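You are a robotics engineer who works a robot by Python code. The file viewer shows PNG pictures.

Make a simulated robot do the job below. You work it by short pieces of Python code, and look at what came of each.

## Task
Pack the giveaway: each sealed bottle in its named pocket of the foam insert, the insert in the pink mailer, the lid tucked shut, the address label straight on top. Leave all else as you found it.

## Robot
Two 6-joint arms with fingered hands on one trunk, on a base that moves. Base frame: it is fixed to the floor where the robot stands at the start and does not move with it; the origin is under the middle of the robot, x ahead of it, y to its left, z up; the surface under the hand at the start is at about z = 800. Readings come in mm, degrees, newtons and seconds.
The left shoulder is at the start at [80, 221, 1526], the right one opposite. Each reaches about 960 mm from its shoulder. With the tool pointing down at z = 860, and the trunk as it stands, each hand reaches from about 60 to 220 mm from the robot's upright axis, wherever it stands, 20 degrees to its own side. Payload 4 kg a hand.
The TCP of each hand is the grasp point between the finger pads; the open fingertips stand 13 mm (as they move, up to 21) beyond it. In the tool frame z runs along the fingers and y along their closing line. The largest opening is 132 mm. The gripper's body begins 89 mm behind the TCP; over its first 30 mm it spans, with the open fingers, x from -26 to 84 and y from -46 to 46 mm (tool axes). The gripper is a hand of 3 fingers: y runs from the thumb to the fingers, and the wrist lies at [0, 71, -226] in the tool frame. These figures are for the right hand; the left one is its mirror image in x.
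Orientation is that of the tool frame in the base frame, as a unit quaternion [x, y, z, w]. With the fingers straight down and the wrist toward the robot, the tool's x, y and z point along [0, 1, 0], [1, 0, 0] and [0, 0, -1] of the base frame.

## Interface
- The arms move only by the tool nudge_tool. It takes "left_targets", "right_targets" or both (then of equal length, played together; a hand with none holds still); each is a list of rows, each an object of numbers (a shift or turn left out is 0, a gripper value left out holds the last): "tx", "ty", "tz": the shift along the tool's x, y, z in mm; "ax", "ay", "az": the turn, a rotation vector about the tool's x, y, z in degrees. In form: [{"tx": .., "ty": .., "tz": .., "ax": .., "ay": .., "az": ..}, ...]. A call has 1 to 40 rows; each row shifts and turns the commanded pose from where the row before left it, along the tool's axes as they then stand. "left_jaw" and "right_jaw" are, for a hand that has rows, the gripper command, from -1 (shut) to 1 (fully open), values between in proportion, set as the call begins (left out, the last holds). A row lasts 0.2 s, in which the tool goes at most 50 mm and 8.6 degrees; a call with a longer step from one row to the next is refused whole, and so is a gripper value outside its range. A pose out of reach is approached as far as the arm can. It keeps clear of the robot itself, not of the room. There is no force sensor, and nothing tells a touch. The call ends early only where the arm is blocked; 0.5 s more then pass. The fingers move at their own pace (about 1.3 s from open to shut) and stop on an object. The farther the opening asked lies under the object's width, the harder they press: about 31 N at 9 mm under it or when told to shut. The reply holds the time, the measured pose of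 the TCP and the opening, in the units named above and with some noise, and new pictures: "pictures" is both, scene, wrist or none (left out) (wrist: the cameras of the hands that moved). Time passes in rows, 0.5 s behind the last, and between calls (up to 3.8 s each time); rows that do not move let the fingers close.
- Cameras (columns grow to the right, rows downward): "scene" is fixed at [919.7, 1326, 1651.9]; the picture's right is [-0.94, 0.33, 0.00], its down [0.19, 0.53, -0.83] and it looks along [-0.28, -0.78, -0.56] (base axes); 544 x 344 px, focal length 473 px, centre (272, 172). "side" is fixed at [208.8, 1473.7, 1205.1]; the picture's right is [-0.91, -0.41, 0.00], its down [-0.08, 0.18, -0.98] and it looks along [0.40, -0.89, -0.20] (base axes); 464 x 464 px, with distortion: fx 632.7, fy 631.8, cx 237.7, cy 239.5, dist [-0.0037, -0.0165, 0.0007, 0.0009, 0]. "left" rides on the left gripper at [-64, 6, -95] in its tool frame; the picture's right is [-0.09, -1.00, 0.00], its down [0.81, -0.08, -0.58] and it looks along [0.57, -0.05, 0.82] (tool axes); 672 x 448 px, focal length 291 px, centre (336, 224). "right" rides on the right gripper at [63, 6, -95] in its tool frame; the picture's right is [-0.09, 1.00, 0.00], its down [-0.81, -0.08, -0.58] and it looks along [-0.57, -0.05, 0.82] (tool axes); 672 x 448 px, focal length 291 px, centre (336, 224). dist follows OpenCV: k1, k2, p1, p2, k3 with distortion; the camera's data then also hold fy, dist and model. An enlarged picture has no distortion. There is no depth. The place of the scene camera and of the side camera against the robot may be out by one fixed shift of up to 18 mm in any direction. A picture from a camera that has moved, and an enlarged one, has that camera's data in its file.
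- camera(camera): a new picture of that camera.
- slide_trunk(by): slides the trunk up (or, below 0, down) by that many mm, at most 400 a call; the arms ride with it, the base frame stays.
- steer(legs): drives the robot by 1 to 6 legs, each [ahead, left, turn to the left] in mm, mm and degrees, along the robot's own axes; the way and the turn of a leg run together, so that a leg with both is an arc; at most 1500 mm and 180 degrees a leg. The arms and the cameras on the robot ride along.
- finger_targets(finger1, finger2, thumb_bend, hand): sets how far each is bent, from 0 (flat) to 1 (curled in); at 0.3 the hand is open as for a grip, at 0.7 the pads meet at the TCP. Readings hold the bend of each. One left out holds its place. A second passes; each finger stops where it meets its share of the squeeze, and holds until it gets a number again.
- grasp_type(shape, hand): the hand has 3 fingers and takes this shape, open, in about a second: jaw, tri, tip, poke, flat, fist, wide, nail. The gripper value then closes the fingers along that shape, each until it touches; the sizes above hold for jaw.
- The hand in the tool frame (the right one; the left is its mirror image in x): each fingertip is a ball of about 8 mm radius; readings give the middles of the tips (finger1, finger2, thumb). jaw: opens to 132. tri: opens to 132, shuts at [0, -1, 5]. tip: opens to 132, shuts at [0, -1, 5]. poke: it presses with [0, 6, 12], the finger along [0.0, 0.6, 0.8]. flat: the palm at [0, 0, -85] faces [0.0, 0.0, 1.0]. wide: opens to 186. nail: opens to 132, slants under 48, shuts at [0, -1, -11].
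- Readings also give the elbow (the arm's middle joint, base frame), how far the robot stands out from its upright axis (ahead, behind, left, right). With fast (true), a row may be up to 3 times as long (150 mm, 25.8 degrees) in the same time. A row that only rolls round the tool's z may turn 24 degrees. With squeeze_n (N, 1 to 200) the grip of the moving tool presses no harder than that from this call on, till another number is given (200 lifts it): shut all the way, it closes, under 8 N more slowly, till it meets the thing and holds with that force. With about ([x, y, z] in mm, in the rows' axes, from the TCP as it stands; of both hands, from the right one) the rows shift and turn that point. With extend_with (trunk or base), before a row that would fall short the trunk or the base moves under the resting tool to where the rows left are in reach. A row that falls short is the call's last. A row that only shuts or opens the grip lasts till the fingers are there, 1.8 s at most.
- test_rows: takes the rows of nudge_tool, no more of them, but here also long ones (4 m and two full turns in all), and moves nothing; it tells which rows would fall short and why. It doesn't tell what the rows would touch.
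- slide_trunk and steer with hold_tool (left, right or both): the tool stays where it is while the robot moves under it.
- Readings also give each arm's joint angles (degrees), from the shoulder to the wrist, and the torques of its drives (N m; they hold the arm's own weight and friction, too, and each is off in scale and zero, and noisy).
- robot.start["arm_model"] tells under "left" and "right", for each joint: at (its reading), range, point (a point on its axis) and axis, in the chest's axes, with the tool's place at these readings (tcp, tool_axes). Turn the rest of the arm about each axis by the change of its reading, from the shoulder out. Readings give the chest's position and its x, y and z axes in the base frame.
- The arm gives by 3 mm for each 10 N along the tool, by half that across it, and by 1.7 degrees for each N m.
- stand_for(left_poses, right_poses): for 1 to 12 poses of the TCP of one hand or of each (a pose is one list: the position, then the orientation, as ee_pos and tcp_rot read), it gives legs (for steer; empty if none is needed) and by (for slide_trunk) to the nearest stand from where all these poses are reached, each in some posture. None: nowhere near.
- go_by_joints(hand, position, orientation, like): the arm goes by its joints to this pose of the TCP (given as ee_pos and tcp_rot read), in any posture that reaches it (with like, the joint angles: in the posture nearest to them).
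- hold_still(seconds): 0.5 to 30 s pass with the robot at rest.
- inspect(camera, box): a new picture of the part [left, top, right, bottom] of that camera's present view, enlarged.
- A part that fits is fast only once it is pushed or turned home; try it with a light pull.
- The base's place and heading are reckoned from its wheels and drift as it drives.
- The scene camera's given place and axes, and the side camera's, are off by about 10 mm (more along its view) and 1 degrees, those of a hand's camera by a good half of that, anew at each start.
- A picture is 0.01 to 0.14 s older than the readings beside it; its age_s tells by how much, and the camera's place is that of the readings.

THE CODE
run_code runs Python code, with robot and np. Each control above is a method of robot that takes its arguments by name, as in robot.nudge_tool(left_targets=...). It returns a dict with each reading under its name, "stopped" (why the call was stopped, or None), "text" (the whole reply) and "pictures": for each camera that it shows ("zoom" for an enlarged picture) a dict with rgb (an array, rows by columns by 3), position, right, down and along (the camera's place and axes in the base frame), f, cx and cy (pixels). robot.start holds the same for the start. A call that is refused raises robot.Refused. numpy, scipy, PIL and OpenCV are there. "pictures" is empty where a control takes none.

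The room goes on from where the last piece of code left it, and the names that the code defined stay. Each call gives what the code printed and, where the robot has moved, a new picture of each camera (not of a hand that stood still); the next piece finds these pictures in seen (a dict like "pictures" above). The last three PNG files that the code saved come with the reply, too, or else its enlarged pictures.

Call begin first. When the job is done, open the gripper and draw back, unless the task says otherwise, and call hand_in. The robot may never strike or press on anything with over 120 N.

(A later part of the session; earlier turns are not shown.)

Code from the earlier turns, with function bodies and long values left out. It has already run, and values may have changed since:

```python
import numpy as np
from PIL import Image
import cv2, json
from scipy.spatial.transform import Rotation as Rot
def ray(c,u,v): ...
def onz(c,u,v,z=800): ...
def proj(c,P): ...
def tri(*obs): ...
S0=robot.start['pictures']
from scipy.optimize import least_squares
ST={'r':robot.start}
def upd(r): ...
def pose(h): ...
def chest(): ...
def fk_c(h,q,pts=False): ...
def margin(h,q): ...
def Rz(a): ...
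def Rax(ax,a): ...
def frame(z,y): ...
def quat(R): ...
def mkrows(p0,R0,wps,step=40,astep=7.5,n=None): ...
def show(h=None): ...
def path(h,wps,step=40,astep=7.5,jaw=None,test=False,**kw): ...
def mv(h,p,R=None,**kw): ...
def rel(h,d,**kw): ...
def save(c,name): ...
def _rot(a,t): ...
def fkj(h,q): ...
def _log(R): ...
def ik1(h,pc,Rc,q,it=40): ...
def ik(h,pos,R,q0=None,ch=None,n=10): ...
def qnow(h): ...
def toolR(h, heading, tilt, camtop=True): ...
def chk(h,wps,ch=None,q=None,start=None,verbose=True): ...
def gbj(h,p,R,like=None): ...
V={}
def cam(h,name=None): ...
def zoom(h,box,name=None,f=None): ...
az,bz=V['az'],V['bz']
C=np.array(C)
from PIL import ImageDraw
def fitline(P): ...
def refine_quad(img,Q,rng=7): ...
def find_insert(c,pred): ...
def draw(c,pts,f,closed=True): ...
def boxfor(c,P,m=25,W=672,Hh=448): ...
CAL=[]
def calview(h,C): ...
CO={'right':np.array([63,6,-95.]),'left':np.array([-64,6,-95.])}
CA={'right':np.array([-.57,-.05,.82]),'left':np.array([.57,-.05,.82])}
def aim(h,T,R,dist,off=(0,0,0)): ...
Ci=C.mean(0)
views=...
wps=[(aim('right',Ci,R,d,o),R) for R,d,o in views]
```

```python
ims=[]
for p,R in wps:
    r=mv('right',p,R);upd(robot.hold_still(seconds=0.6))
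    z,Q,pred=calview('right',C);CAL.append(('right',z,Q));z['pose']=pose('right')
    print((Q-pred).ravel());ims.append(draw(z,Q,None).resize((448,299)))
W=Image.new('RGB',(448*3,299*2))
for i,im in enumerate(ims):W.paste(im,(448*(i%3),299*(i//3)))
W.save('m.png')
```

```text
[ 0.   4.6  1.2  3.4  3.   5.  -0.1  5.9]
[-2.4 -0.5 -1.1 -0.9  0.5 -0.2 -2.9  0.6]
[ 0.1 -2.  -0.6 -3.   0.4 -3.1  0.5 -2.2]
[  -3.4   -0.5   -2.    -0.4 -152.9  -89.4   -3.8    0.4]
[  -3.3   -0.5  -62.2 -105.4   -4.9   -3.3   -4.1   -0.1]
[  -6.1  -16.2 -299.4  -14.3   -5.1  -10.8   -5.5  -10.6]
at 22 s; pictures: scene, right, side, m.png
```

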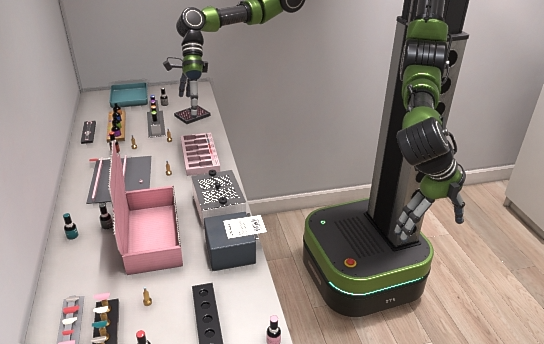

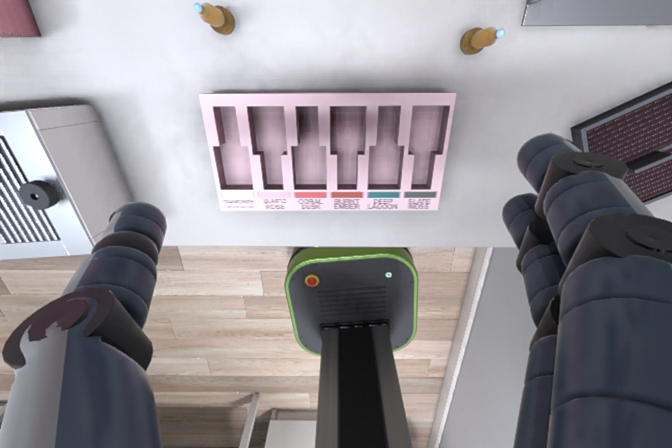

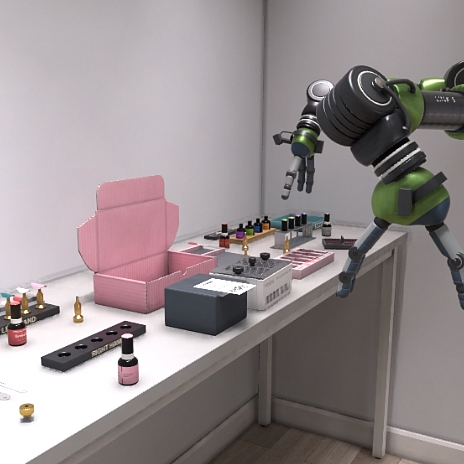

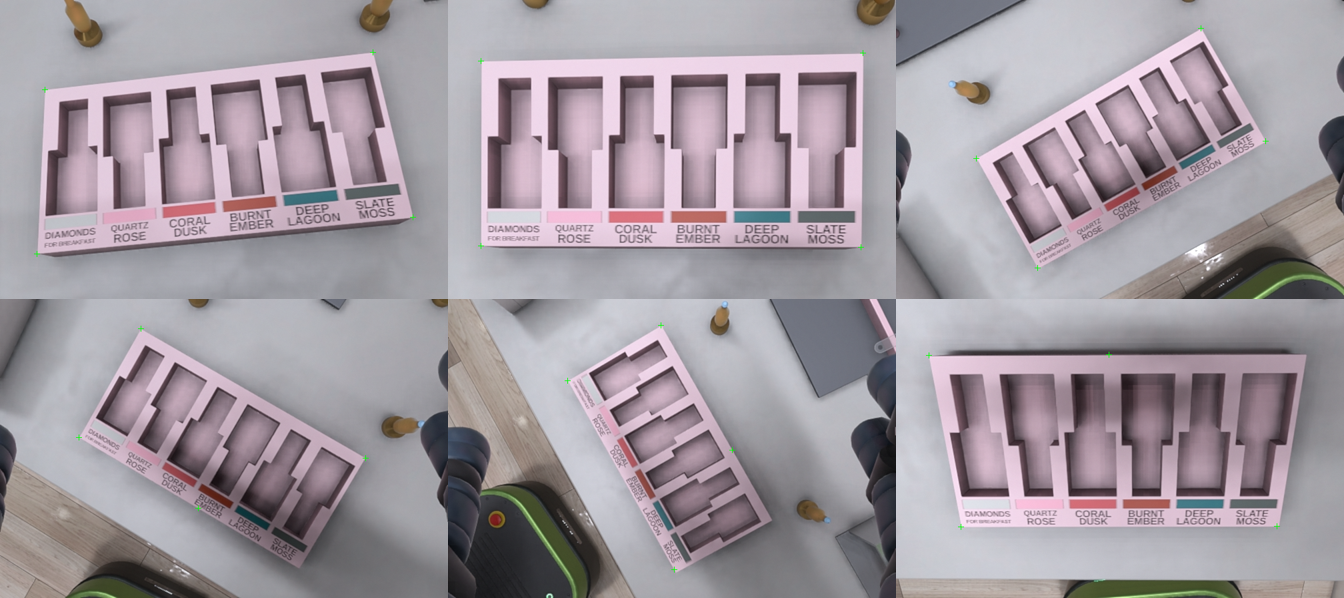

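```python
CAL2=[]
for h,z,Q in CAL:
    pred=np.array([proj(z,p) for p in C])
    ok=np.abs(Q-pred).max(1)<25;d=(Q-pred)[ok].mean(0);Q0=np.where(ok[:,None],Q,pred+d)
    Q=refine_quad(z['rgb'],refine_quad(z['rgb'],Q0,8),4);CAL2.append((h,z,Q));print((Q-pred).ravel())
CAL=CAL2
DX={'right':np.zeros(6),'left':np.zeros(6)}
def fix(c,h,x=None):
    x=DX[h] if x is None else x
    Rc=np.c_[c['right'],c['down'],c['along']];U,_,Vt=np.linalg.svd(Rc);Rc=U@Vt
    o=dict(c);o['position']=c['position']+Rc@x[:3];R2=Rc@Rot.from_rotvec(np.radians(x[3:6])).as_matrix()
    o['right'],o['down'],o['along']=R2.T;return o
def inscorners(p,L=213,Wd=105):
    x,y,z,a=p[:4];R=Rz(a)
    return np.array([np.array([x,y,z])+R@np.array([sx*Wd/2,sy*L/2,0]) for sx,sy in [(1,1),(1,-1),(-1,-1),(-1,1)]])
def resid(x,obs,h):
    Cc=inscorners(x[6:10],x[10],x[11]);out=[]
    for hh,z,Q in obs:
        c=fix(z,h,x[:6]);out+=list(((np.array([proj(c,p) for p in Cc])-Q)*(250/z['f'])).ravel())
    return np.r_[out,x[:3]/6*.4,x[3:6]/.7*.4]
o=least_squares(resid,np.r_[np.zeros(6),Ci,-5,213,105],args=(CAL,'right'))
print(np.round(o.x,2).tolist());print(o.fun[:-6].reshape(-1,8));print(np.round(np.sqrt(np.diag(np.linalg.inv(o.jac.T@o.jac)))*.5,2).tolist())
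```

```text
[-3.4  1.4 -1.1 -0.2 -0.3  1.  -3.   2.8]
[ 0.5 -1.3 -0.1 -2.2  1.8 -1.6  1.2 -0.7]
[ 0.   4.6  1.2  3.4  3.   5.  -0.1  5.9]
[-2.4 -0.5 -1.1 -0.9  0.5 -0.2 -2.9  0.6]
[ 0.1 -2.  -0.6 -3.   0.4 -3.1  0.5 -2.2]
[-3.4 -0.5 -2.9 -0.9 -2.1  0.3 -3.8  0.4]
[-3.3 -0.5 -2.6 -0.8 -2.8  0.5 -4.1 -0.1]
[ -6.1 -16.4  -3.  -15.5  -2.4 -10.8  -5.5 -10.6]
[1.18, 1.55, 9.38, -0.08, 0.18, 0.6, 704.32, -0.9, 824.07, -5.36, 214.09, 105.53]
[[-0.2 -0.5 -0.4 -0.3 -0.4 -0.5 -0.3 -0.7]
 [-0.5 -0.6 -0.3 -0.6 -0.1 -0.4 -0.5 -0.3]
 [-0.2  0.7  0.   0.6  0.3  0.5 -0.3  0.8]
 [ 0.1  0.1 -0.5  0.  -0.4 -0.4 -0.  -0.3]
 [-0.1 -0.3  0.3 -0.2  0.5  0.  -0.   0.1]
 [ 0.6 -0.1  0.5 -0.   0.4  0.1  0.5 -0.1]
 [ 0.  -0.1 -0.2 -0.1 -0.2  0.1 -0.1 -0.1]
 [ 0.6  0.6  0.   0.4  0.3  0.3  0.6  0.5]]
[0.75, 0.76, 0.68, 0.13, 0.13, 0.13, 0.24, 0.26, 0.52, 0.14, 0.59, 0.34]
at 22 s; pictures: none, as the robot has not moved
```

```python
DX['right']=o.x[:6].copy();INS=o.x[6:10].copy();C=inscorners(INS,214,105.5)
def cam(h,name=None):
    c=robot.camera(camera=h)['pictures'][h]
    if h in DX:c0=c;c=fix(c,h);c['raw']=c0
    if name:V[name]=c
    return c
def zoom(h,box,name=None,f=None):
    c=robot.inspect(camera=h,box=[int(b) for b in box])['pictures']['zoom']
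    if h in DX:c0=c;c=fix(c,h);c['raw']=c0
    if name:V[name]=c
    if f:save(c,f)
    return c
R1=toolR('right',10,65)
wps=[([700,50,1050],toolR('right',0,35)),([720,290,1050],R1)]
chk('right',wps);path('right',wps,test=True)
```

```text
wp [ 700.   50. 1050.] q [-22.1  24.2   0.   79.1  29.6 -60.8  94.6] err 0.0 margin 43.1
  wp [ 720.  290. 1050.] q [-42.   44.2   0.   29.6  73.5 -10.6  29.9] err 0.2 margin 27.6
every row is in reach
right fingertips at the last pose, as now bent (base frame): [[742.0, 218.0, 1057.0], [732.0, 216.0, 1035.0], [710.0, 364.0, 1046.0]]
at 22 s; pictures: scene, side
```

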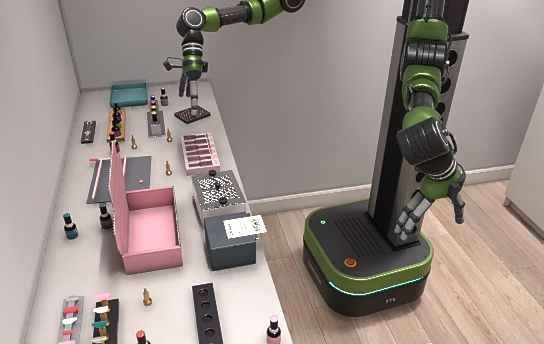

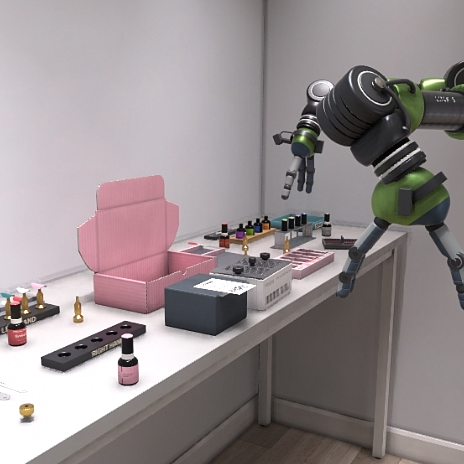

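```python
r=path('right',wps);upd(robot.hold_still(seconds=0.5));show('right')
c=cam('right','m1');zoom('right',[190,0,520,220],'m1z','a.png')
```

```text
right [ 720.   290.9 1047.3] z [0.895, 0.154, -0.419] y [0.173, -0.985, 0.007] w 131.8 q [-42.2, 43.3, 0.0, 31.1, 70.7, -10.5, 32.5]
at 26 s; pictures: scene, right, side, a.png
```

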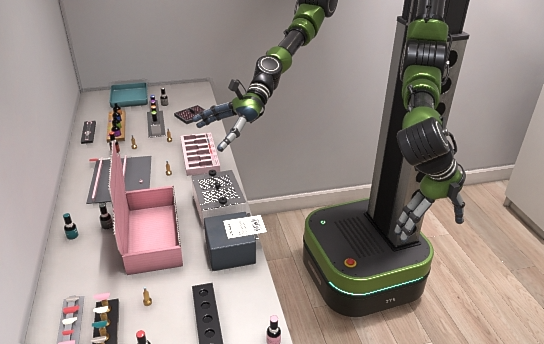

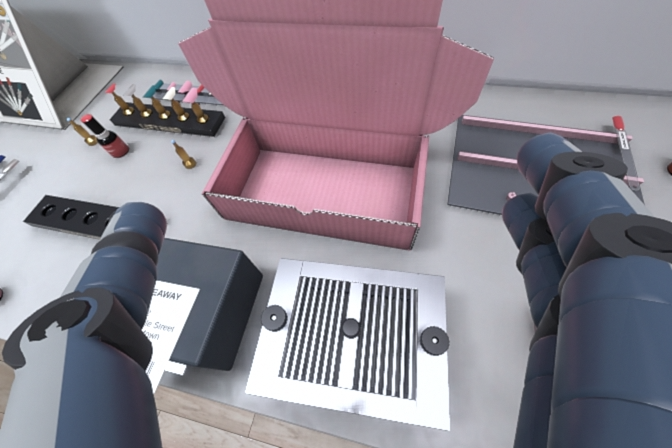

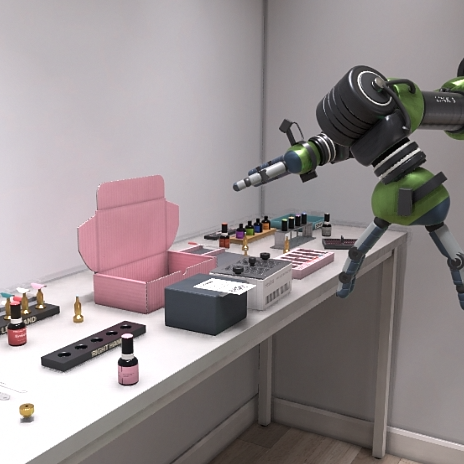

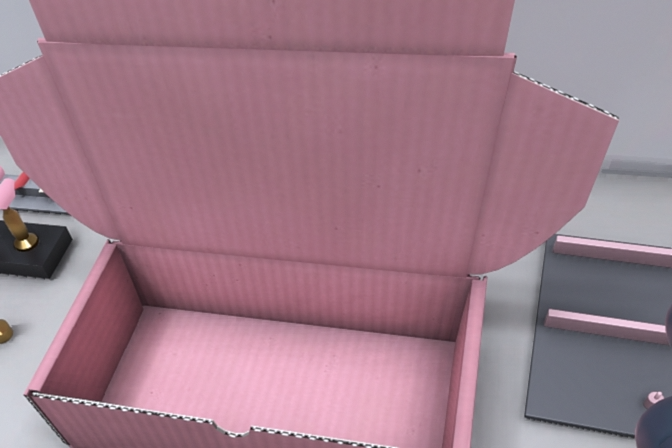

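```python
R2=toolR('right',10,85)
wps=[([730,290,1090],R2)]
chk('right',wps)
r=path('right',wps);upd(robot.hold_still(seconds=0.5));show('right')
c=cam('right','m2');zoom('right',[140,20,560,380],'m2z','a.png')
wps=[([780,120,1080],toolR('right',40,75))]
chk('right',wps)
r=path('right',wps);upd(robot.hold_still(seconds=0.5));show('right')
c=cam('right','m3');zoom('right',[140,0,560,330],'m3z','b.png')
```

```text
wp [ 730.  290. 1090.] q [-42.2  53.7   0.    4.1 164.  -29.2 -73.4] err 2.7 margin 0.0
right [ 729.4  290.6 1085.4] z [0.978, 0.175, -0.113] y [0.176, -0.984, -0.0] w 131.8 q [-42.3, 53.5, 0.0, 4.3, 163.0, -28.4, -71.5]
  wp [ 780.  120. 1080.] q [-13.3  67.2   0.    2.   97.5 -69.5 -35.4] err 301.6 margin 0.0
right [ 778.5  117.5 1084.5] z [0.742, 0.621, -0.254] y [0.642, -0.767, 0.002] w 131.8 q [-14.0, 38.6, 0.0, 39.4, 83.3, -65.3, 1.1]
at 30 s; pictures: scene, right, side, a.png, b.png
```

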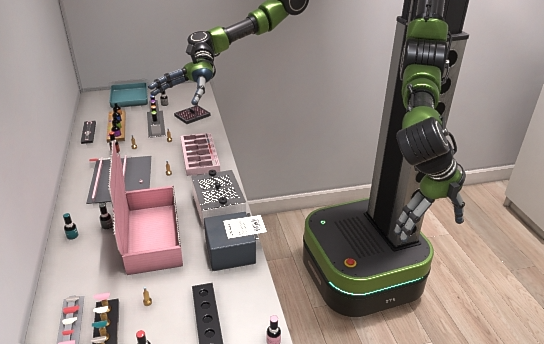

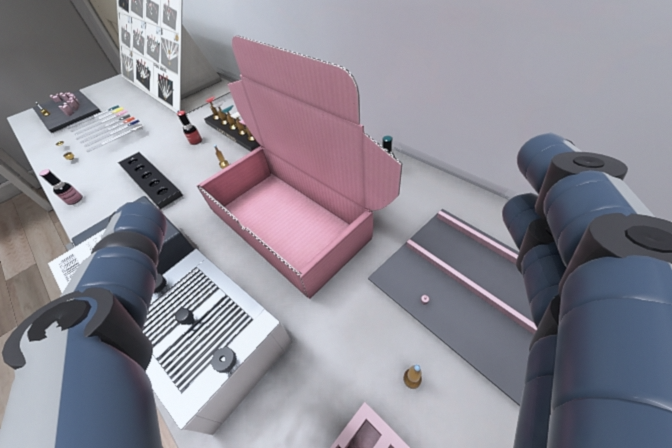

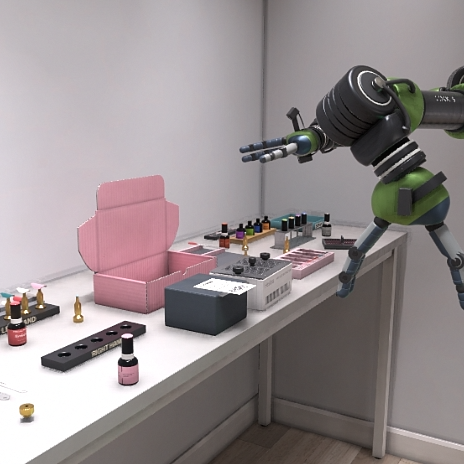

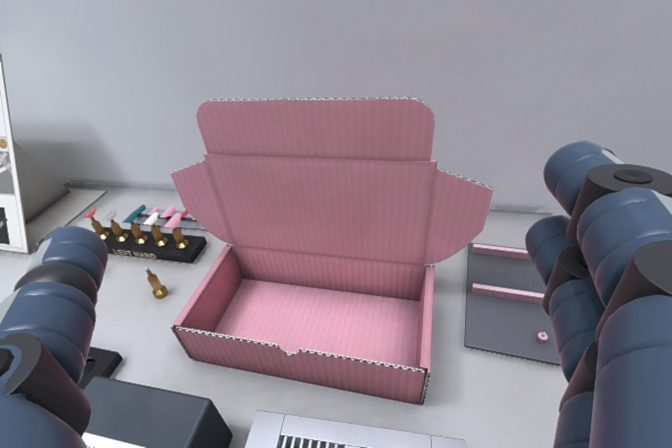

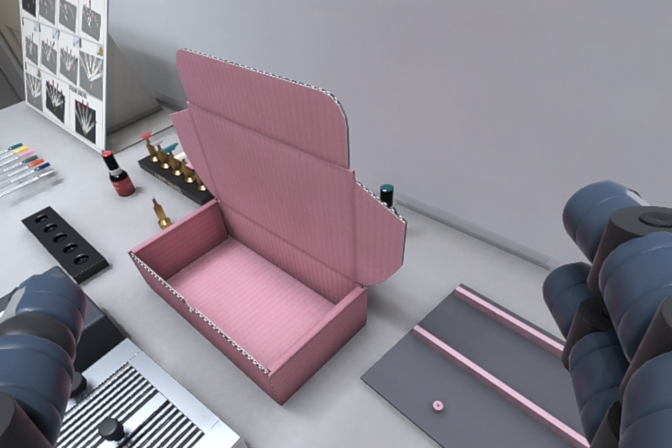

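```python
m1,m2,m3=V['m1z'],V['m2z'],V['m3z']
pts={'rimFL':[(m1,26,393),(m2,172,327),(m3,129,253)],'rimFR':[(m2,430,371),(m3,273,376)],'botFR':[(m2,421,405),(m3,282,405)],
'rimBL':[(m1,107,241),(m2,226,244),(m3,215,198)],'rimBR':[(m1,487,279),(m2,435,265),(m3,367,289)],'botBR':[(m3,366,321),(V['m3'],372,237)],
'inBL':[(m1,144,305),(m2,243,279),(m3,229,236)],
'lidTL':[(m1,38,41),(m2,204,154),(m3,187,102)],'lidTR':[(m1,516,55),(m2,437,161),(m3,354,170)],
'wingR1':[(m1,618,119),(m2,493,189),(m3,406,222)],'wingR2':[(m1,586,207),(m2,483,230),(m3,402,264)],'wingL1':[(m2,172,173),(m3,171,114)],
'notch':[(m1,233,435),(m2,290,353),(m3,189,308)]}
MP={}
for k,v in pts.items():
    if k=='botBR':continue
    P,e=tri(*v);MP[k]=P;print(k,P,e)
d=MP['rimFR']-MP['rimFL'];print(np.linalg.norm(d),np.degrees(np.arctan2(d[0],-d[1])),np.linalg.norm(MP['rimBR']-MP['rimFR']),np.linalg.norm(MP['rimBL']-MP['rimFL']))
zoom('right',[290,170,410,250],'m3a','a.png')
zoom('right',[255,240,375,320],'m3b','b.png')
zoom('right',[10,70,210,210],'m3c','c.png')
```

```text
rimFL [850.4 485.6 860.6] [0.7 0.9 1.5]
rimFR [826.9 229.1 858.4] [0.8 0.8]
botFR [826.7 231.6 796.9] [0.1 0.1]
rimBL [979.7 472.  863.9] [0.3 1.  0.7]
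rimBR [956.3 216.  861.4] [0.6 1.5 1.1]
inBL [975.2 462.2 806. ] [0.5 0.1 0.5]
lidTL [977.8 460.1 990.2] [0.4 0.4 0.2]
lidTR [955.9 228.6 990.3] [0.2 0.3 0.2]
wingR1 [951.1 177.8 964.3] [0.2 0.1 0.1]
wingR2 [950.6 177.4 918.7] [0.7 0.4 1.1]
wingL1 [982.3 508.4 965.8] [0.3 0.3]
notch [835.1 357.1 855.8] [0.9 0.6 0.5]
257.601299641235 -5.226838390534075 130.06938915747222 130.11833971726736
at 30 s; pictures: a.png, b.png, c.png
```

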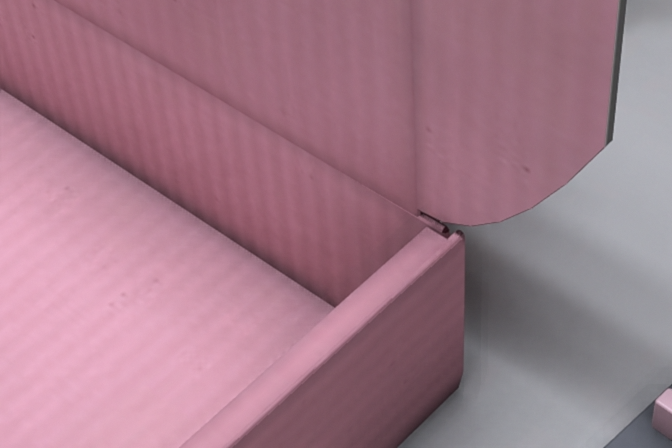

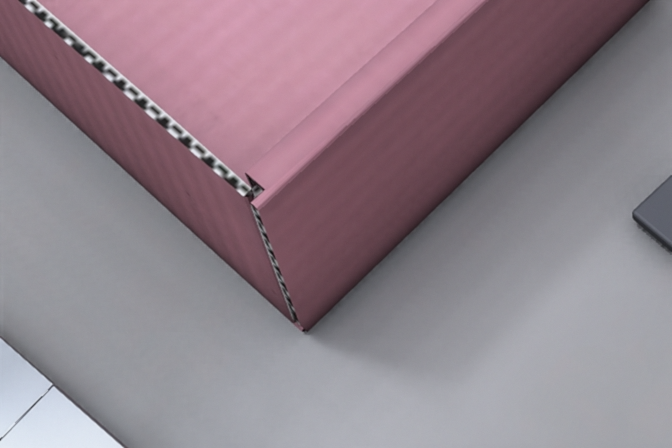

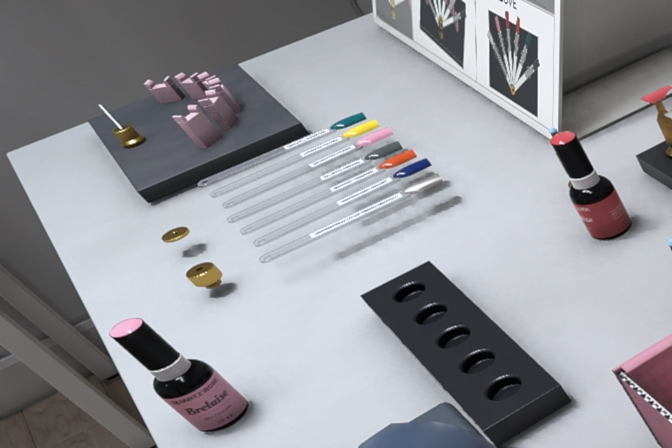

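```python
def rectify(c,O,ex,ey,rx,ry,s=5):
    # image columns along ex, rows along ey, ranges rx, ry in mm
    xs=np.arange(rx[0],rx[1],1/s);ys=np.arange(ry[0],ry[1],1/s);X,Y=np.meshgrid(xs,ys)
    P=np.array(O)+X[...,None]*np.array(ex)+Y[...,None]*np.array(ey)-c['position']
    z=P@c['along'];u=c['cx']+c['f']*(P@c['right'])/z;v=c['cy']+c.get('fy',c['f'])*(P@c['down'])/z
    return cv2.remap(np.asarray(c['rgb']).astype(np.uint8),u.astype(np.float32),v.astype(np.float32),cv2.INTER_CUBIC)
def rect_ins(z,Q,s=5):
    L,Wd=214,105.5;m=10
    dst=np.float32([[m,m],[m+L,m],[m+L,m+Wd],[m,m+Wd]])*s
    H=cv2.getPerspectiveTransform(np.float32(Q),dst)
    return cv2.warpPerspective(np.asarray(z['rgb']).astype(np.uint8),H,(int((L+2*m)*s),int((Wd+2*m)*s)),flags=cv2.INTER_CUBIC)
A=[rect_ins(z,Q) for h,z,Q in CAL]
Image.fromarray(A[3]).save('a.png');Image.fromarray(np.min(np.array([A[i]/A[i][70,500:600].mean()*220 for i in (0,1,2,3,4,5,7)]),0).clip(0,255).astype(np.uint8)).save('b.png')
for h,z,Q in CAL: print(Rz(-INS[3])@(fix(z,h)['position']-INS[:3]))
```

```text
[-82.9 -63.4 355.5]
[  9.6  18.1 262.6]
[-86.3  -9.4 248.6]
[-66.2 -19.9 229.7]
[ -6.1 -10.2 289.7]
[  8.6 -13.2 290.8]
[ 17.5  -7.5 300.8]
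[ 59.5  -8.9 264.9]
at 30 s; pictures: a.png, b.png
```

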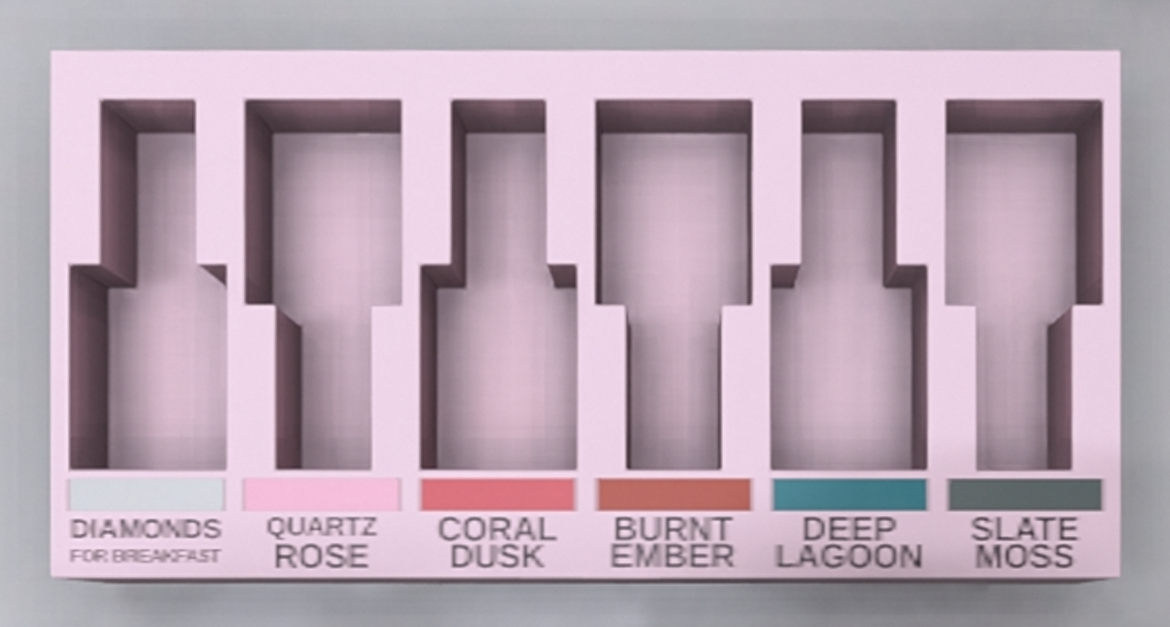

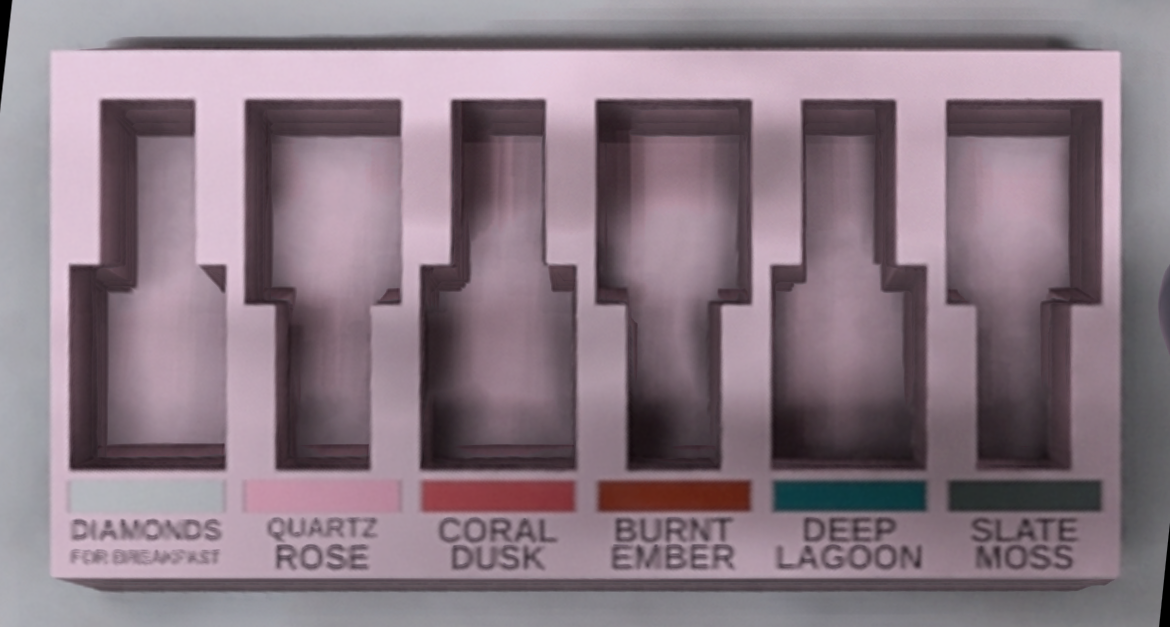

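```python
ZT=800.5
for k in ['a','b','c','az','bz','cz1','cz2','cz3']:
    if 'raw' not in V[k]:c0=V[k];V[k]=fix(c0,'right');V[k]['raw']=c0
V['s0']=fix(S0['right'],'right')
def topmap(c,xr,yr,z=ZT,s=1.2,grid=50,f=None):
    im=rectify(c,[0,0,z],[0,-1,0],[-1,0,0],(-yr[1],-yr[0]),(-xr[1],-xr[0]),s)
    im=Image.fromarray(im);d=ImageDraw.Draw(im)
    for x in range(int(np.ceil(xr[0]/grid))*grid,int(xr[1]),grid):
        r=(xr[1]-x)*s;d.text((0,r-5),str(x),fill=(255,255,0))
        for y in range(int(np.ceil(yr[0]/grid))*grid,int(yr[1]),grid):
            cc=(yr[1]-y)*s;d.line([cc-2,r,cc+2,r],fill=(255,255,0));d.line([cc,r-2,cc,r+2],fill=(255,255,0))
    for y in range(int(np.ceil(yr[0]/grid))*grid,int(yr[1]),grid):d.text(((yr[1]-y)*s-10,0),str(y),fill=(255,255,0))
    if f:im.save(f)
    return im
topmap(V['a'],(520,950),(-550,350),f='a.png');topmap(V['c'],(600,1250),(-550,400),f='b.png');topmap(V['m1'],(550,1300),(-100,950),f='c.png',s=1.1)
```

```text
at 30 s; pictures: a.png, b.png, c.png
```

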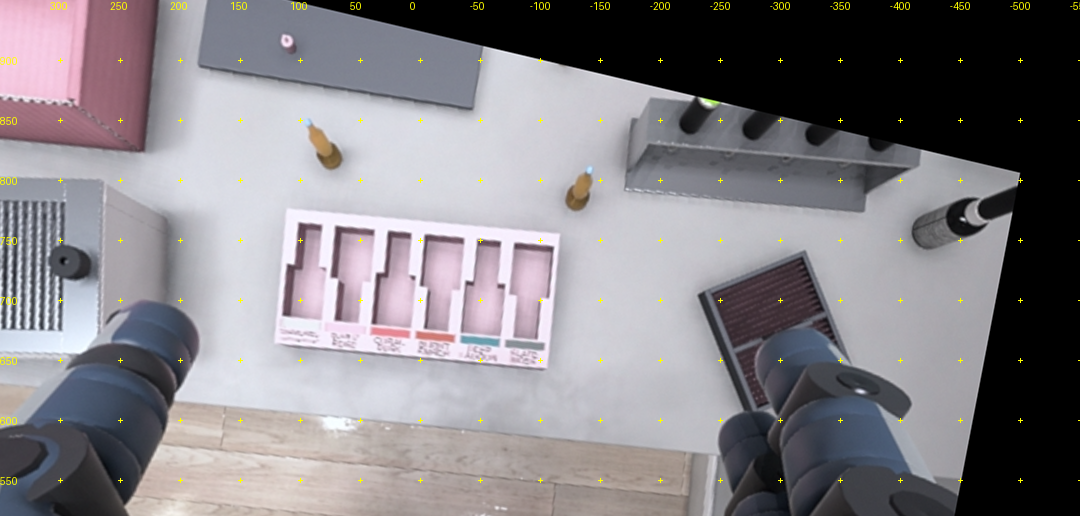

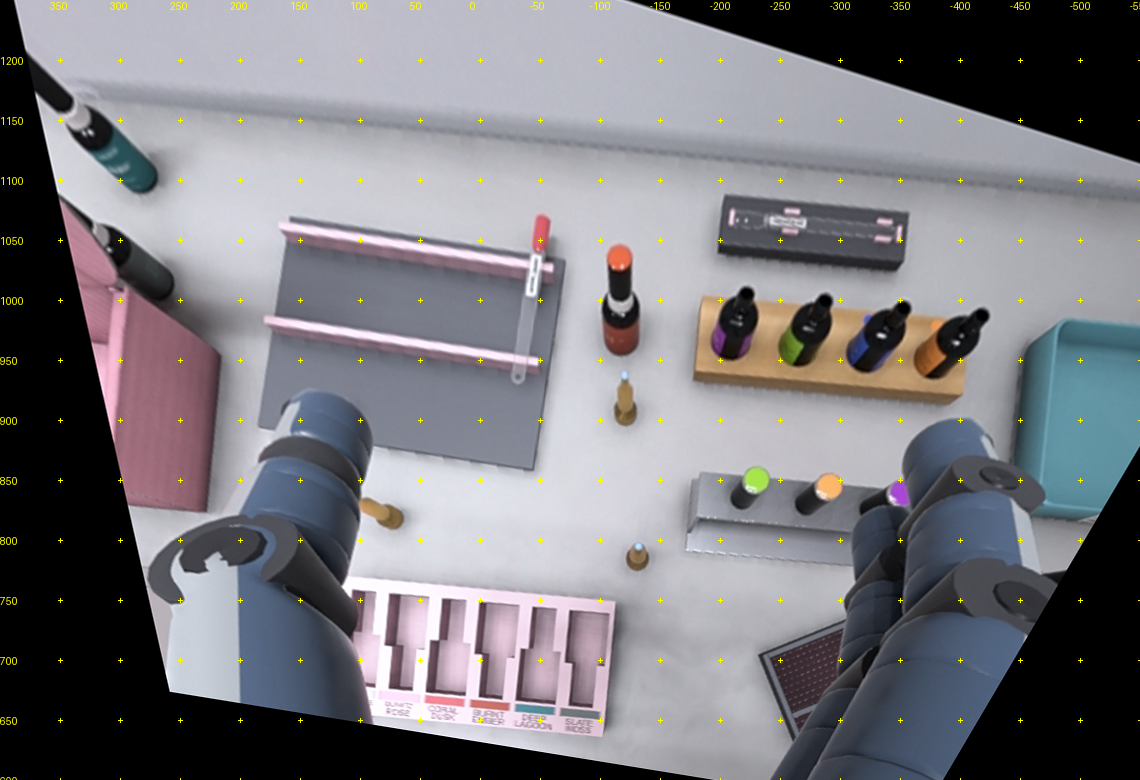

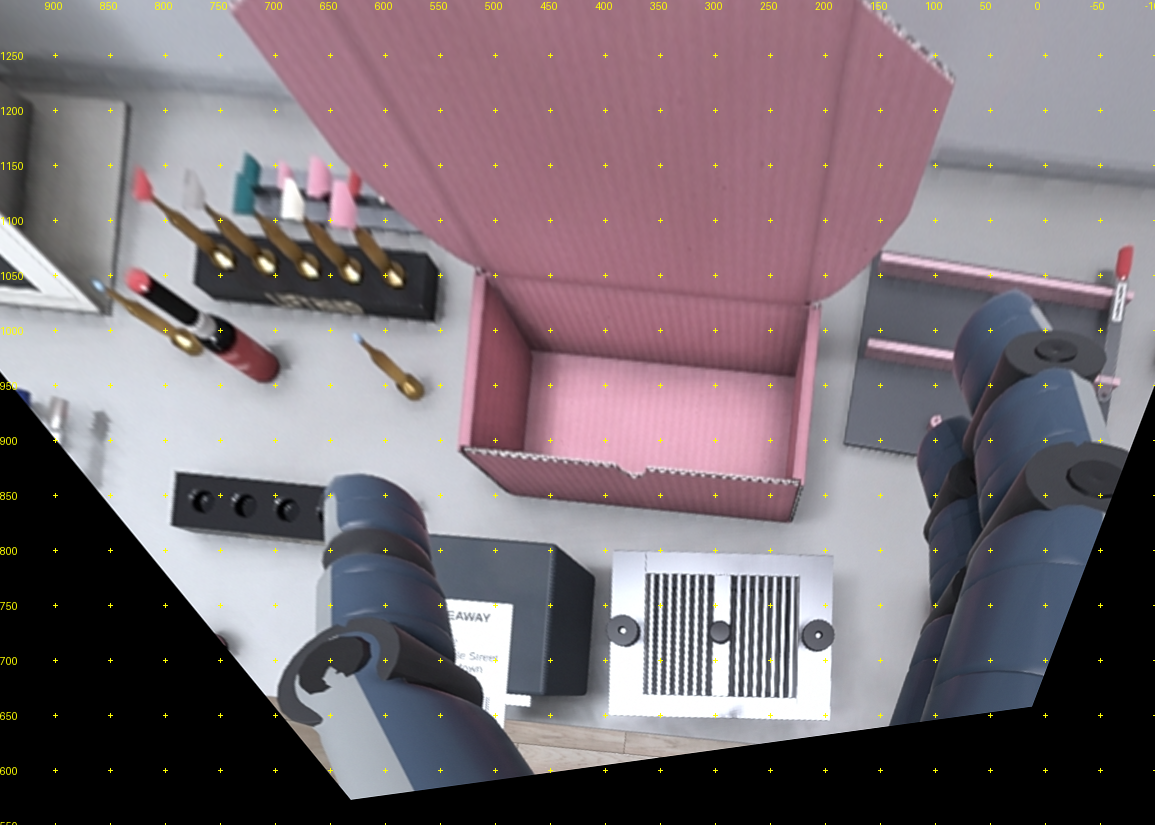

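```python
def grip(h,j,n=1,**kw):
    return upd(robot.nudge_tool(**{h+'_targets':[dict(tx=0)]*n,h+'_jaw':float(j)},**kw))
def jw(w): return float(np.clip(w/66-1,-1,1))
ims=[]
for w in [100,70,50,30,17,0]:
    r=grip('left',jw(w));print(w,r['left_grip_width'],r['left_bend'],r['left_fingertips'],r['time_s'])
    if w in (70,30,0):ims.append(Image.fromarray(zoom('side',[324,170,464,310])['rgb']))
for shp in ['tip','tri','nail']:
    r=upd(robot.grasp_type(shape=shp,hand='left'));r=grip('left',jw(30));print(shp,r['left_grip_width'],r['left_bend'],r['left_fingertips'])
    r=grip('left',jw(0));print(shp,r['left_grip_width'],r['left_bend'],r['left_fingertips'])
    ims.append(Image.fromarray(zoom('side',[324,170,464,310])['rgb']))
def montage(ims,nc,f='m.png',sz=None):
    ims=[Image.fromarray(np.asarray(i['rgb'])) if isinstance(i,dict) else i for i in ims]
    if sz:ims=[i.resize(sz) for i in ims]
    w=max(i.size[0] for i in ims);h=max(i.size[1] for i in ims);W=Image.new('RGB',(w*nc,h*((len(ims)+nc-1)//nc)))
    for i,im in enumerate(ims):W.paste(im,(w*(i%nc),h*(i//nc)))
    W.save(f)
montage(ims,3)
r=upd(robot.grasp_type(shape='jaw',hand='left'))
```

```text
100 99.9 [0.4, 0.4, 0.4] [[-12.4, 56.5, 6.1], [12.6, 56.9, 6.4], [0.4, -59.3, 4.5]] 32.1
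70 69.6 [0.49, 0.49, 0.49] [[-11.7, 42.9, 6.2], [11.7, 42.6, 6.2], [0.2, -43.4, 4.3]] 33.5
50 50.2 [0.55, 0.55, 0.55] [[-11.2, 32.9, 4.6], [11.4, 32.5, 4.8], [0.5, -34.6, 4.2]] 34.8
30 29.6 [0.61, 0.61, 0.61] [[-11.4, 23.4, 4.7], [12.3, 22.8, 5.0], [0.0, -23.3, 4.9]] 36.1
17 15.5 [0.65, 0.65, 0.65] [[-11.9, 17.2, 5.6], [11.9, 16.9, 6.6], [0.8, -18.4, 3.7]] 37.4
0 0.0 [0.74, 0.74, 0.76] [[-11.4, -0.6, 3.4], [11.7, -0.2, 2.0], [-0.6, 0.7, 0.1]] 38.6
tip 28.6 [0.62, 0.62, 0.61] [[-12.3, 22.8, 5.1], [12.1, 21.7, 5.3], [0.0, -23.0, 3.5]]
tip 0.0 [0.74, 0.74, 0.75] [[-12.5, 0.0, 2.9], [11.8, 0.4, 3.8], [0.1, 1.8, -0.3]]
tri 29.4 [0.62, 0.62, 0.62] [[-11.9, 20.9, 4.3], [12.3, 20.5, 4.2], [-0.3, -19.5, 3.3]]
tri 0.2 [0.73, 0.73, 0.75] [[-11.8, 1.2, 3.6], [12.2, 1.2, 3.5], [-1.1, 2.4, -1.1]]
nail 28.6 [0.66, 0.66, 0.48] [[-11.8, 21.7, -11.4], [11.8, 21.7, -11.5], [-0.1, -22.9, -12.0]]
nail 0.1 [0.78, 0.78, 0.63] [[-12.3, 1.8, -12.9], [12.0, 2.1, -12.9], [-0.2, -0.8, -17.1]]
at 57 s; pictures: scene, side, m.png
```

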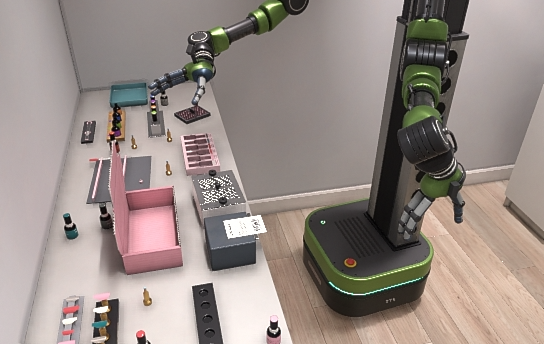

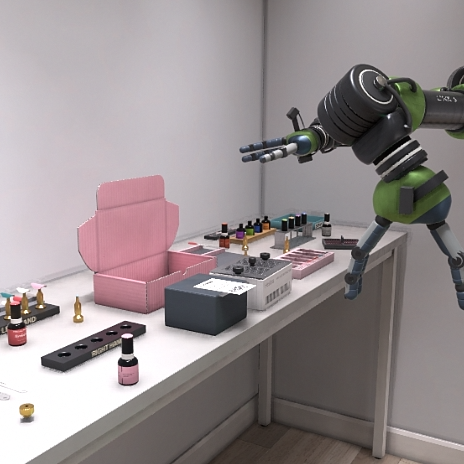

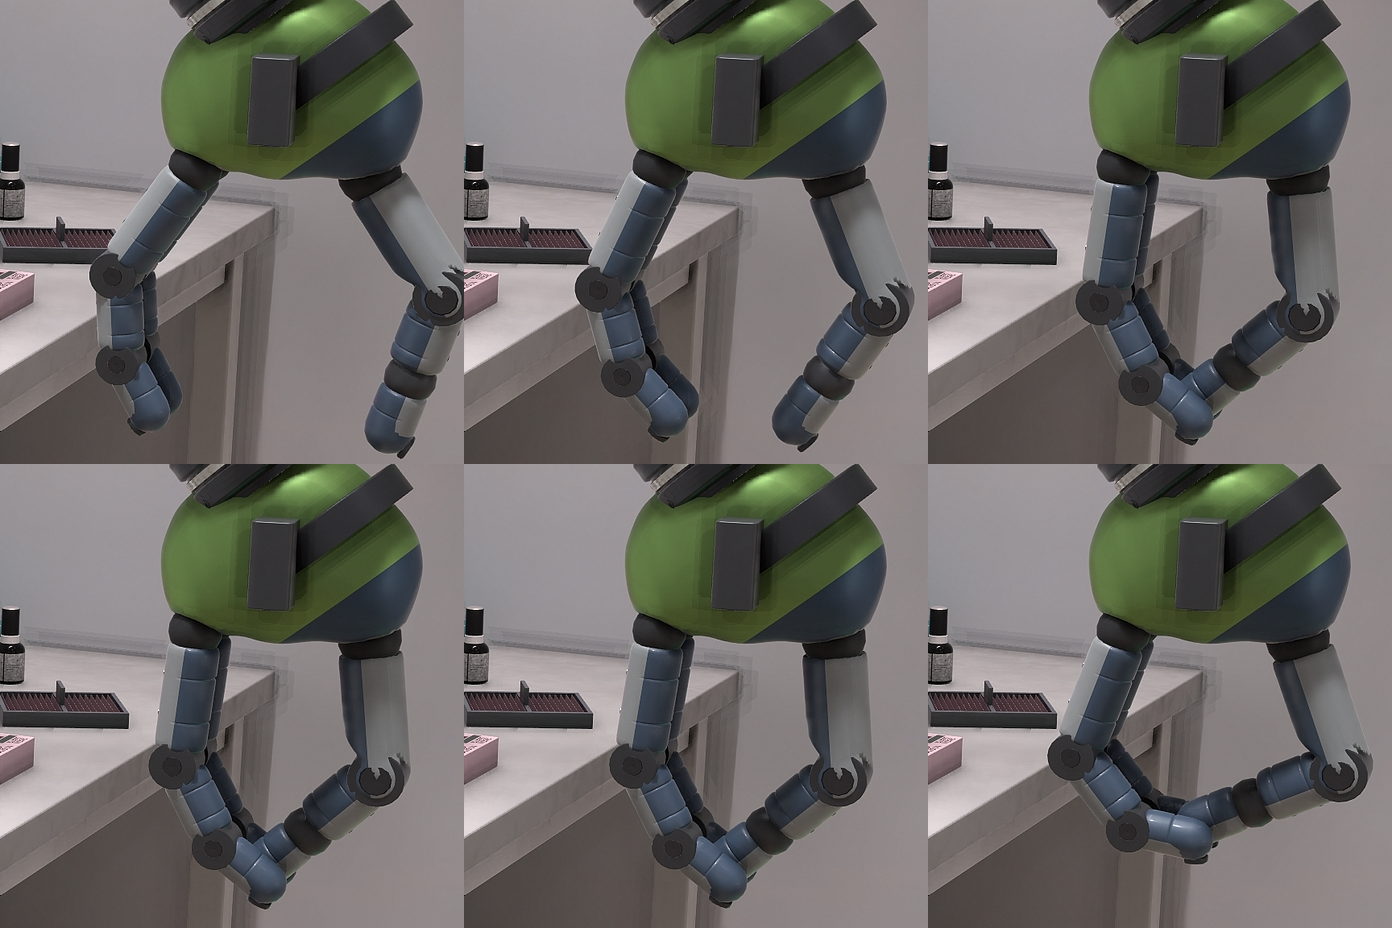

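```python
TH=-5.4;U=Rz(TH)@np.array([1.,0,0]);Vv=Rz(TH)@np.array([0,1.,0]);Z=np.array([0,0,1.])
def stand(x,y,z,hd=TH): return (np.array([x,y,z],float)+Rz(hd)@np.array([4,3,0.]),Rz(hd))
def best(h,p,R,ch):
    s=ik(h,p,R,ch=ch);return sorted([(round(margin(h,q)),np.round(q).astype(int).tolist()) for q in s],reverse=True)
PV=[87.4,52.3,17.2,-17.8,-52.9,-88.0]
def pocket(i,ins=None):
    ins=INS if ins is None else ins
    s=1 if i%2==0 else -1;R=Rz(ins[3]);return ins[:3]+R@np.array([5.85,PV[i],0]),s*R[:,0]
for x,y,z in [(100,50,1420),(150,50,1420),(150,50,1350),(200,100,1420)]:
    ch=stand(x,y,z);print('STAND',x,y,z)
    print(' side',best('right',[630,-170,823],toolR('right',TH,75),ch))
    for i in (0,4,1,5):
        p,d=pocket(i);print(' pocket',i,best('right',p+[0,0,18],toolR('right',TH+(0 if i%2==0 else 180),-15),ch))
    print(' topstage',best('right',[630,-170,865],toolR('right',TH,0),ch))
```

```text
STAND 100 50 1420
 side [(52, [5, -14, 0, 81, 96, -45, -10]), (2, [5, -14, 0, 81, -84, 45, 170])]
 pocket 0 []
 pocket 4 [(28, [-10, 40, 0, 40, 42, -87, 100]), (26, [-10, 40, 0, 40, -138, 87, -80])]
 pocket 1 [(18, [-36, 37, 0, 46, -40, -97, -48]), (18, [-36, 37, 0, 45, 140, 97, 132])]
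 pocket 5 [(19, [-24, 22, 0, 70, 138, 96, 116]), (19, [-24, 22, 0, 70, -42, -96, -64])]
 topstage [(15, [2, 14, 0, 87, 41, -100, 95]), (15, [2, 14, 0, 87, -139, 100, -85])]
STAND 150 50 1420
 side [(46, [7, -20, 0, 86, 96, -47, -12]), (4, [7, -20, 0, 86, -84, 47, 168])]
 pocket 0 [(35, [-24, 37, 0, 44, 43, -80, 112]), (27, [-24, 37, 0, 44, -137, 80, -68])]
 pocket 4 [(21, [-10, 28, 0, 61, 42, -94, 107]), (21, [-10, 28, 0, 60, -138, 94, -73])]
 pocket 1 [(11, [-39, 27, 0, 62, 140, 104, 130]), (11, [-39, 27, 0, 62, -40, -104, -50])]
 pocket 5 [(15, [-26, 14, 0, 81, 138, 100, 115]), (15, [-26, 14, 0, 81, -42, -100, -65])]
 topstage [(13, [3, 6, 0, 97, 41, -102, 96]), (13, [3, 6, 0, 97, -139, 102, -84])]
STAND 150 50 1350
 side [(41, [7, -25, 0, 102, 86, -47, 3])]
 pocket 0 [(25, [-24, 35, 0, 60, 42, -90, 121]), (25, [-24, 35, 0, 60, -138, 90, -59])]
 pocket 4 [(13, [-10, 27, 0, 73, 43, -102, 115]), (13, [-10, 27, 0, 73, -137, 102, -65])]
 pocket 1 [(2, [-39, 27, 0, 74, 137, 113, 122]), (2, [-39, 27, 0, 74, -43, -113, -58])]
 pocket 5 [(7, [-26, 15, 0, 92, 136, 108, 107]), (7, [-26, 15, 0, 92, -44, -108, -73])]
 topstage [(5, [3, 8, 0, 106, 43, -110, 104]), (5, [3, 8, 0, 106, -137, 110, -76])]
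STAND 200 100 1420
 side [(42, [27, -24, 0, 89, 88, -65, -13]), (5, [27, -24, 0, 89, -92, 65, 167])]
 pocket 0 [(26, [-20, 24, 0, 67, 42, -89, 116]), (26, [-20, 24, 0, 67, -138, 89, -64])]
 pocket 4 [(14, [-5, 18, 0, 75, 42, -101, 106]), (14, [-5, 18, 0, 75, -138, 101, -74])]
 pocket 1 [(8, [-37, 15, 0, 80, 139, 107, 124]), (8, [-37, 15, 0, 80, -41, -107, -56])]
 pocket 5 [(16, [-22, 4, 0, 94, 137, 99, 110]), (16, [-22, 4, 0, 94, -43, -99, -70])]
 topstage [(7, [12, 0, 0, 103, 41, -108, 90]), (7, [12, 0, 0, 103, -139, 108, -90])]
at 57 s; pictures: none, as the robot has not moved
```

```python
for x,y,z in [(200,40,1480),(220,40,1510)]:
    ch=stand(x,y,z);print('STAND',x,y,z)
    print(' side',best('right',[630,-170,823],toolR('right',TH,75),ch))
    for i in (0,4,1,5):
        p,d=pocket(i);print(' pocket',i,best('right',p+[0,0,18],toolR('right',TH+(0 if i%2==0 else 180),-15),ch))
    print(' topstage',best('right',[630,-170,865],toolR('right',TH,0),ch))
    print(' topstage high',best('right',[630,-170,1000],toolR('right',TH,0),ch))
    for yaw in (0,-45,-90):
        print(' diamonds',yaw,best('right',[757,-427,865],toolR('right',TH+yaw,0),ch))
        print(' ember',yaw,best('right',[970,-117,865],toolR('right',TH+yaw,0),ch))
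for x,y,z in [(300,40,1480),(330,40,1480)]:
    ch=stand(x,y,z);print('STAND',x,y,z)
    for yaw in (0,-45,-90):
        print(' ember',yaw,best('right',[970,-117,865],toolR('right',TH+yaw,0),ch))
for x,y,z in [(420,400,1450),(450,400,1450),(480,400,1480)]:
    ch=stand(x,y,z);print('STAND',x,y,z)
    for n,p in (('slate',[1013,270,865]),('teal',[1105,283,865])):
      for yaw in (0,180):
        print(' ',n,yaw,best('right',p,toolR('right',TH+yaw,0),ch))
```

```text
STAND 200 40 1480
 side [(45, [8, -21, 0, 74, 107, -50, -29]), (21, [8, -21, 0, 74, -73, 50, 151])]
 pocket 0 [(41, [-26, 31, 0, 46, 44, -74, 110]), (28, [-26, 31, 0, 46, -136, 74, -70])]
 pocket 4 [(27, [-12, 20, 0, 62, 42, -88, 104]), (26, [-12, 20, 0, 62, -138, 88, -76])]
 pocket 1 [(15, [-43, 23, 0, 59, 142, 100, 138]), (15, [-43, 23, 0, 59, -38, -100, -42])]
 pocket 5 [(19, [-29, 8, 0, 79, 139, 96, 123]), (19, [-29, 8, 0, 79, -41, -96, -57])]
 topstage [(20, [3, -2, 0, 96, 40, -95, 90]), (20, [3, -2, 0, 96, -140, 95, -90])]
 topstage high [(3, [3, 1, 0, 115, 44, -112, 106]), (3, [3, 1, 0, 115, -136, 112, -74])]
 diamonds 0 [(19, [27, 37, 0, 40, 35, -96, 61]), (19, [27, 37, 0, 40, -145, 96, -119])]
 ember 0 []
 diamonds -45 [(40, [27, 24, 0, 61, 39, -75, 101]), (23, [27, 24, 0, 61, -141, 75, -79])]
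 ember -45 []
 diamonds -90 [(22, [23, 17, 0, 72, 18, -53, 150]), (2, [23, 17, 0, 72, -162, 53, -30])]
 ember -90 []
STAND 220 40 1510
 side [(46, [10, -20, 0, 66, 110, -54, -36]), (28, [10, -20, 0, 66, -70, 54, 144])]
 pocket 0 [(41, [-27, 29, 0, 43, 45, -70, 108]), (29, [-27, 29, 0, 43, -135, 70, -72])]
 pocket 4 [(30, [-12, 18, 0, 60, 42, -85, 101]), (26, [-12, 18, 0, 60, -138, 85, -79])]
 pocket 1 [(17, [-45, 21, 0, 55, 143, 98, 142]), (17, [-45, 21, 0, 55, -37, -98, -38])]
 pocket 5 [(22, [-30, 6, 0, 77, 139, 93, 127]), (22, [-30, 6, 0, 77, -41, -93, -53])]
 topstage [(23, [4, -5, 0, 94, 40, -92, 87]), (23, [4, -5, 0, 94, -140, 92, -93])]
 topstage high [(6, [3, -3, 0, 115, 43, -109, 102]), (6, [3, -3, 0, 115, -137, 109, -78])]
 diamonds 0 [(21, [28, 36, 0, 37, 34, -94, 58]), (18, [28, 35, 0, 37, -146, 94, -122])]
 ember 0 []
 diamonds -45 [(42, [29, 22, 0, 59, 40, -73, 97]), (24, [29, 22, 0, 59, -140, 73, -83])]
 ember -45 []
 diamonds -90 [(25, [24, 15, 0, 70, 20, -50, 147]), (4, [24, 15, 0, 70, -160, 50, -33])]
 ember -90 []
STAND 300 40 1480
 ember 0 [(17, [-5, 48, 0, 19, 43, -69, 79]), (17, [-5, 48, 0, 19, -137, 69, -101])]
 ember -45 [(41, [-8, 31, 0, 51, 29, -52, 131]), (13, [-8, 31, 0, 51, -151, 52, -49])]
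 ember -90 [(11, [-13, 28, 0, 55, -12, -45, -161])]
STAND 330 40 1480
 ember 0 [(37, [-5, 35, 0, 43, 41, -78, 87]), (25, [-5, 35, 0, 43, -139, 78, -93])]
 ember -45 [(39, [-8, 24, 0, 61, 28, -55, 133]), (12, [-8, 24, 0, 61, -152, 55, -47])]
 ember -90 [(11, [-14, 22, 0, 64, -12, -48, -161])]
STAND 420 400 1450
  slate 0 [(29, [-8, 24, 0, 67, 40, -86, 97]), (24, [-8, 24, 0, 67, -140, 86, -83])]
  slate 180 [(14, [-23, 31, 0, 55, 143, 101, 110]), (14, [-23, 31, 0, 55, -37, -101, -70])]
  teal 0 [(21, [-9, 49, 0, 23, 42, -71, 85]), (21, [-9, 49, 0, 23, -138, 70, -95])]
  teal 180 []
STAND 450 400 1450
  slate 0 [(28, [-8, 18, 0, 75, 39, -87, 99]), (23, [-8, 18, 0, 75, -141, 87, -81])]
  slate 180 [(10, [-23, 25, 0, 65, 142, 105, 108]), (10, [-23, 25, 0, 64, -38, -105, -72])]
  teal 0 [(37, [-9, 37, 0, 45, 40, -78, 92]), (24, [-9, 37, 0, 45, -140, 78, -88])]
  teal 180 []
STAND 480 400 1480
  slate 0 [(30, [-9, 14, 0, 77, 40, -85, 97]), (24, [-9, 14, 0, 77, -140, 85, -83])]
  slate 180 [(12, [-25, 21, 0, 67, 143, 103, 111]), (12, [-25, 21, 0, 66, -37, -103, -69])]
  teal 0 [(38, [-9, 32, 0, 49, 40, -77, 91]), (25, [-9, 32, 0, 49, -139, 77, -89])]
  teal 180 [(23, [-23, 45, 0, 25, -36, -89, -60]), (20, [-23, 45, 0, 26, 144, 89, 120])]
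at 57 s; pictures: none, as the robot has not moved
```

```python
def fkw(h,q,ch=None):
    cp,cR=chest() if ch is None else ch
    p,R,P,A=fkj(h,np.array(q,float));return cR@p+cp,cR@R
qpark=[35,-25,0,50,0,-20,-40]
p,R=fkw('left',qpark);print(p,R[:,2])
r=gbj('left',p,R,qpark);show('left')
wps=[([640,0,1050],toolR('right',TH,40)),([560,-200,1020],toolR('right',TH,30))]
q,e,m=chk('right',wps)
if e<2 and m>5: path('right',wps)
show('right');print(ST['r']['stands out'],ST['r']['chest position'],ST['r']['robot x, y, heading'])
```

```text
[175.1 216.1 627.7] [ 0.7 -0.  -0.7]
Traceback (most recent call last):
  File "code24", line 7, in <module>
    r=gbj('left',p,R,qpark);show('left')
  File "code7", line 5, in gbj
    return upd(robot.go_by_joints(**a))
               ~~~~~~~~~~~~~~~~~~^^^^^
Refused: it found no way there; nothing moved
at 57 s; pictures: scene, side
```

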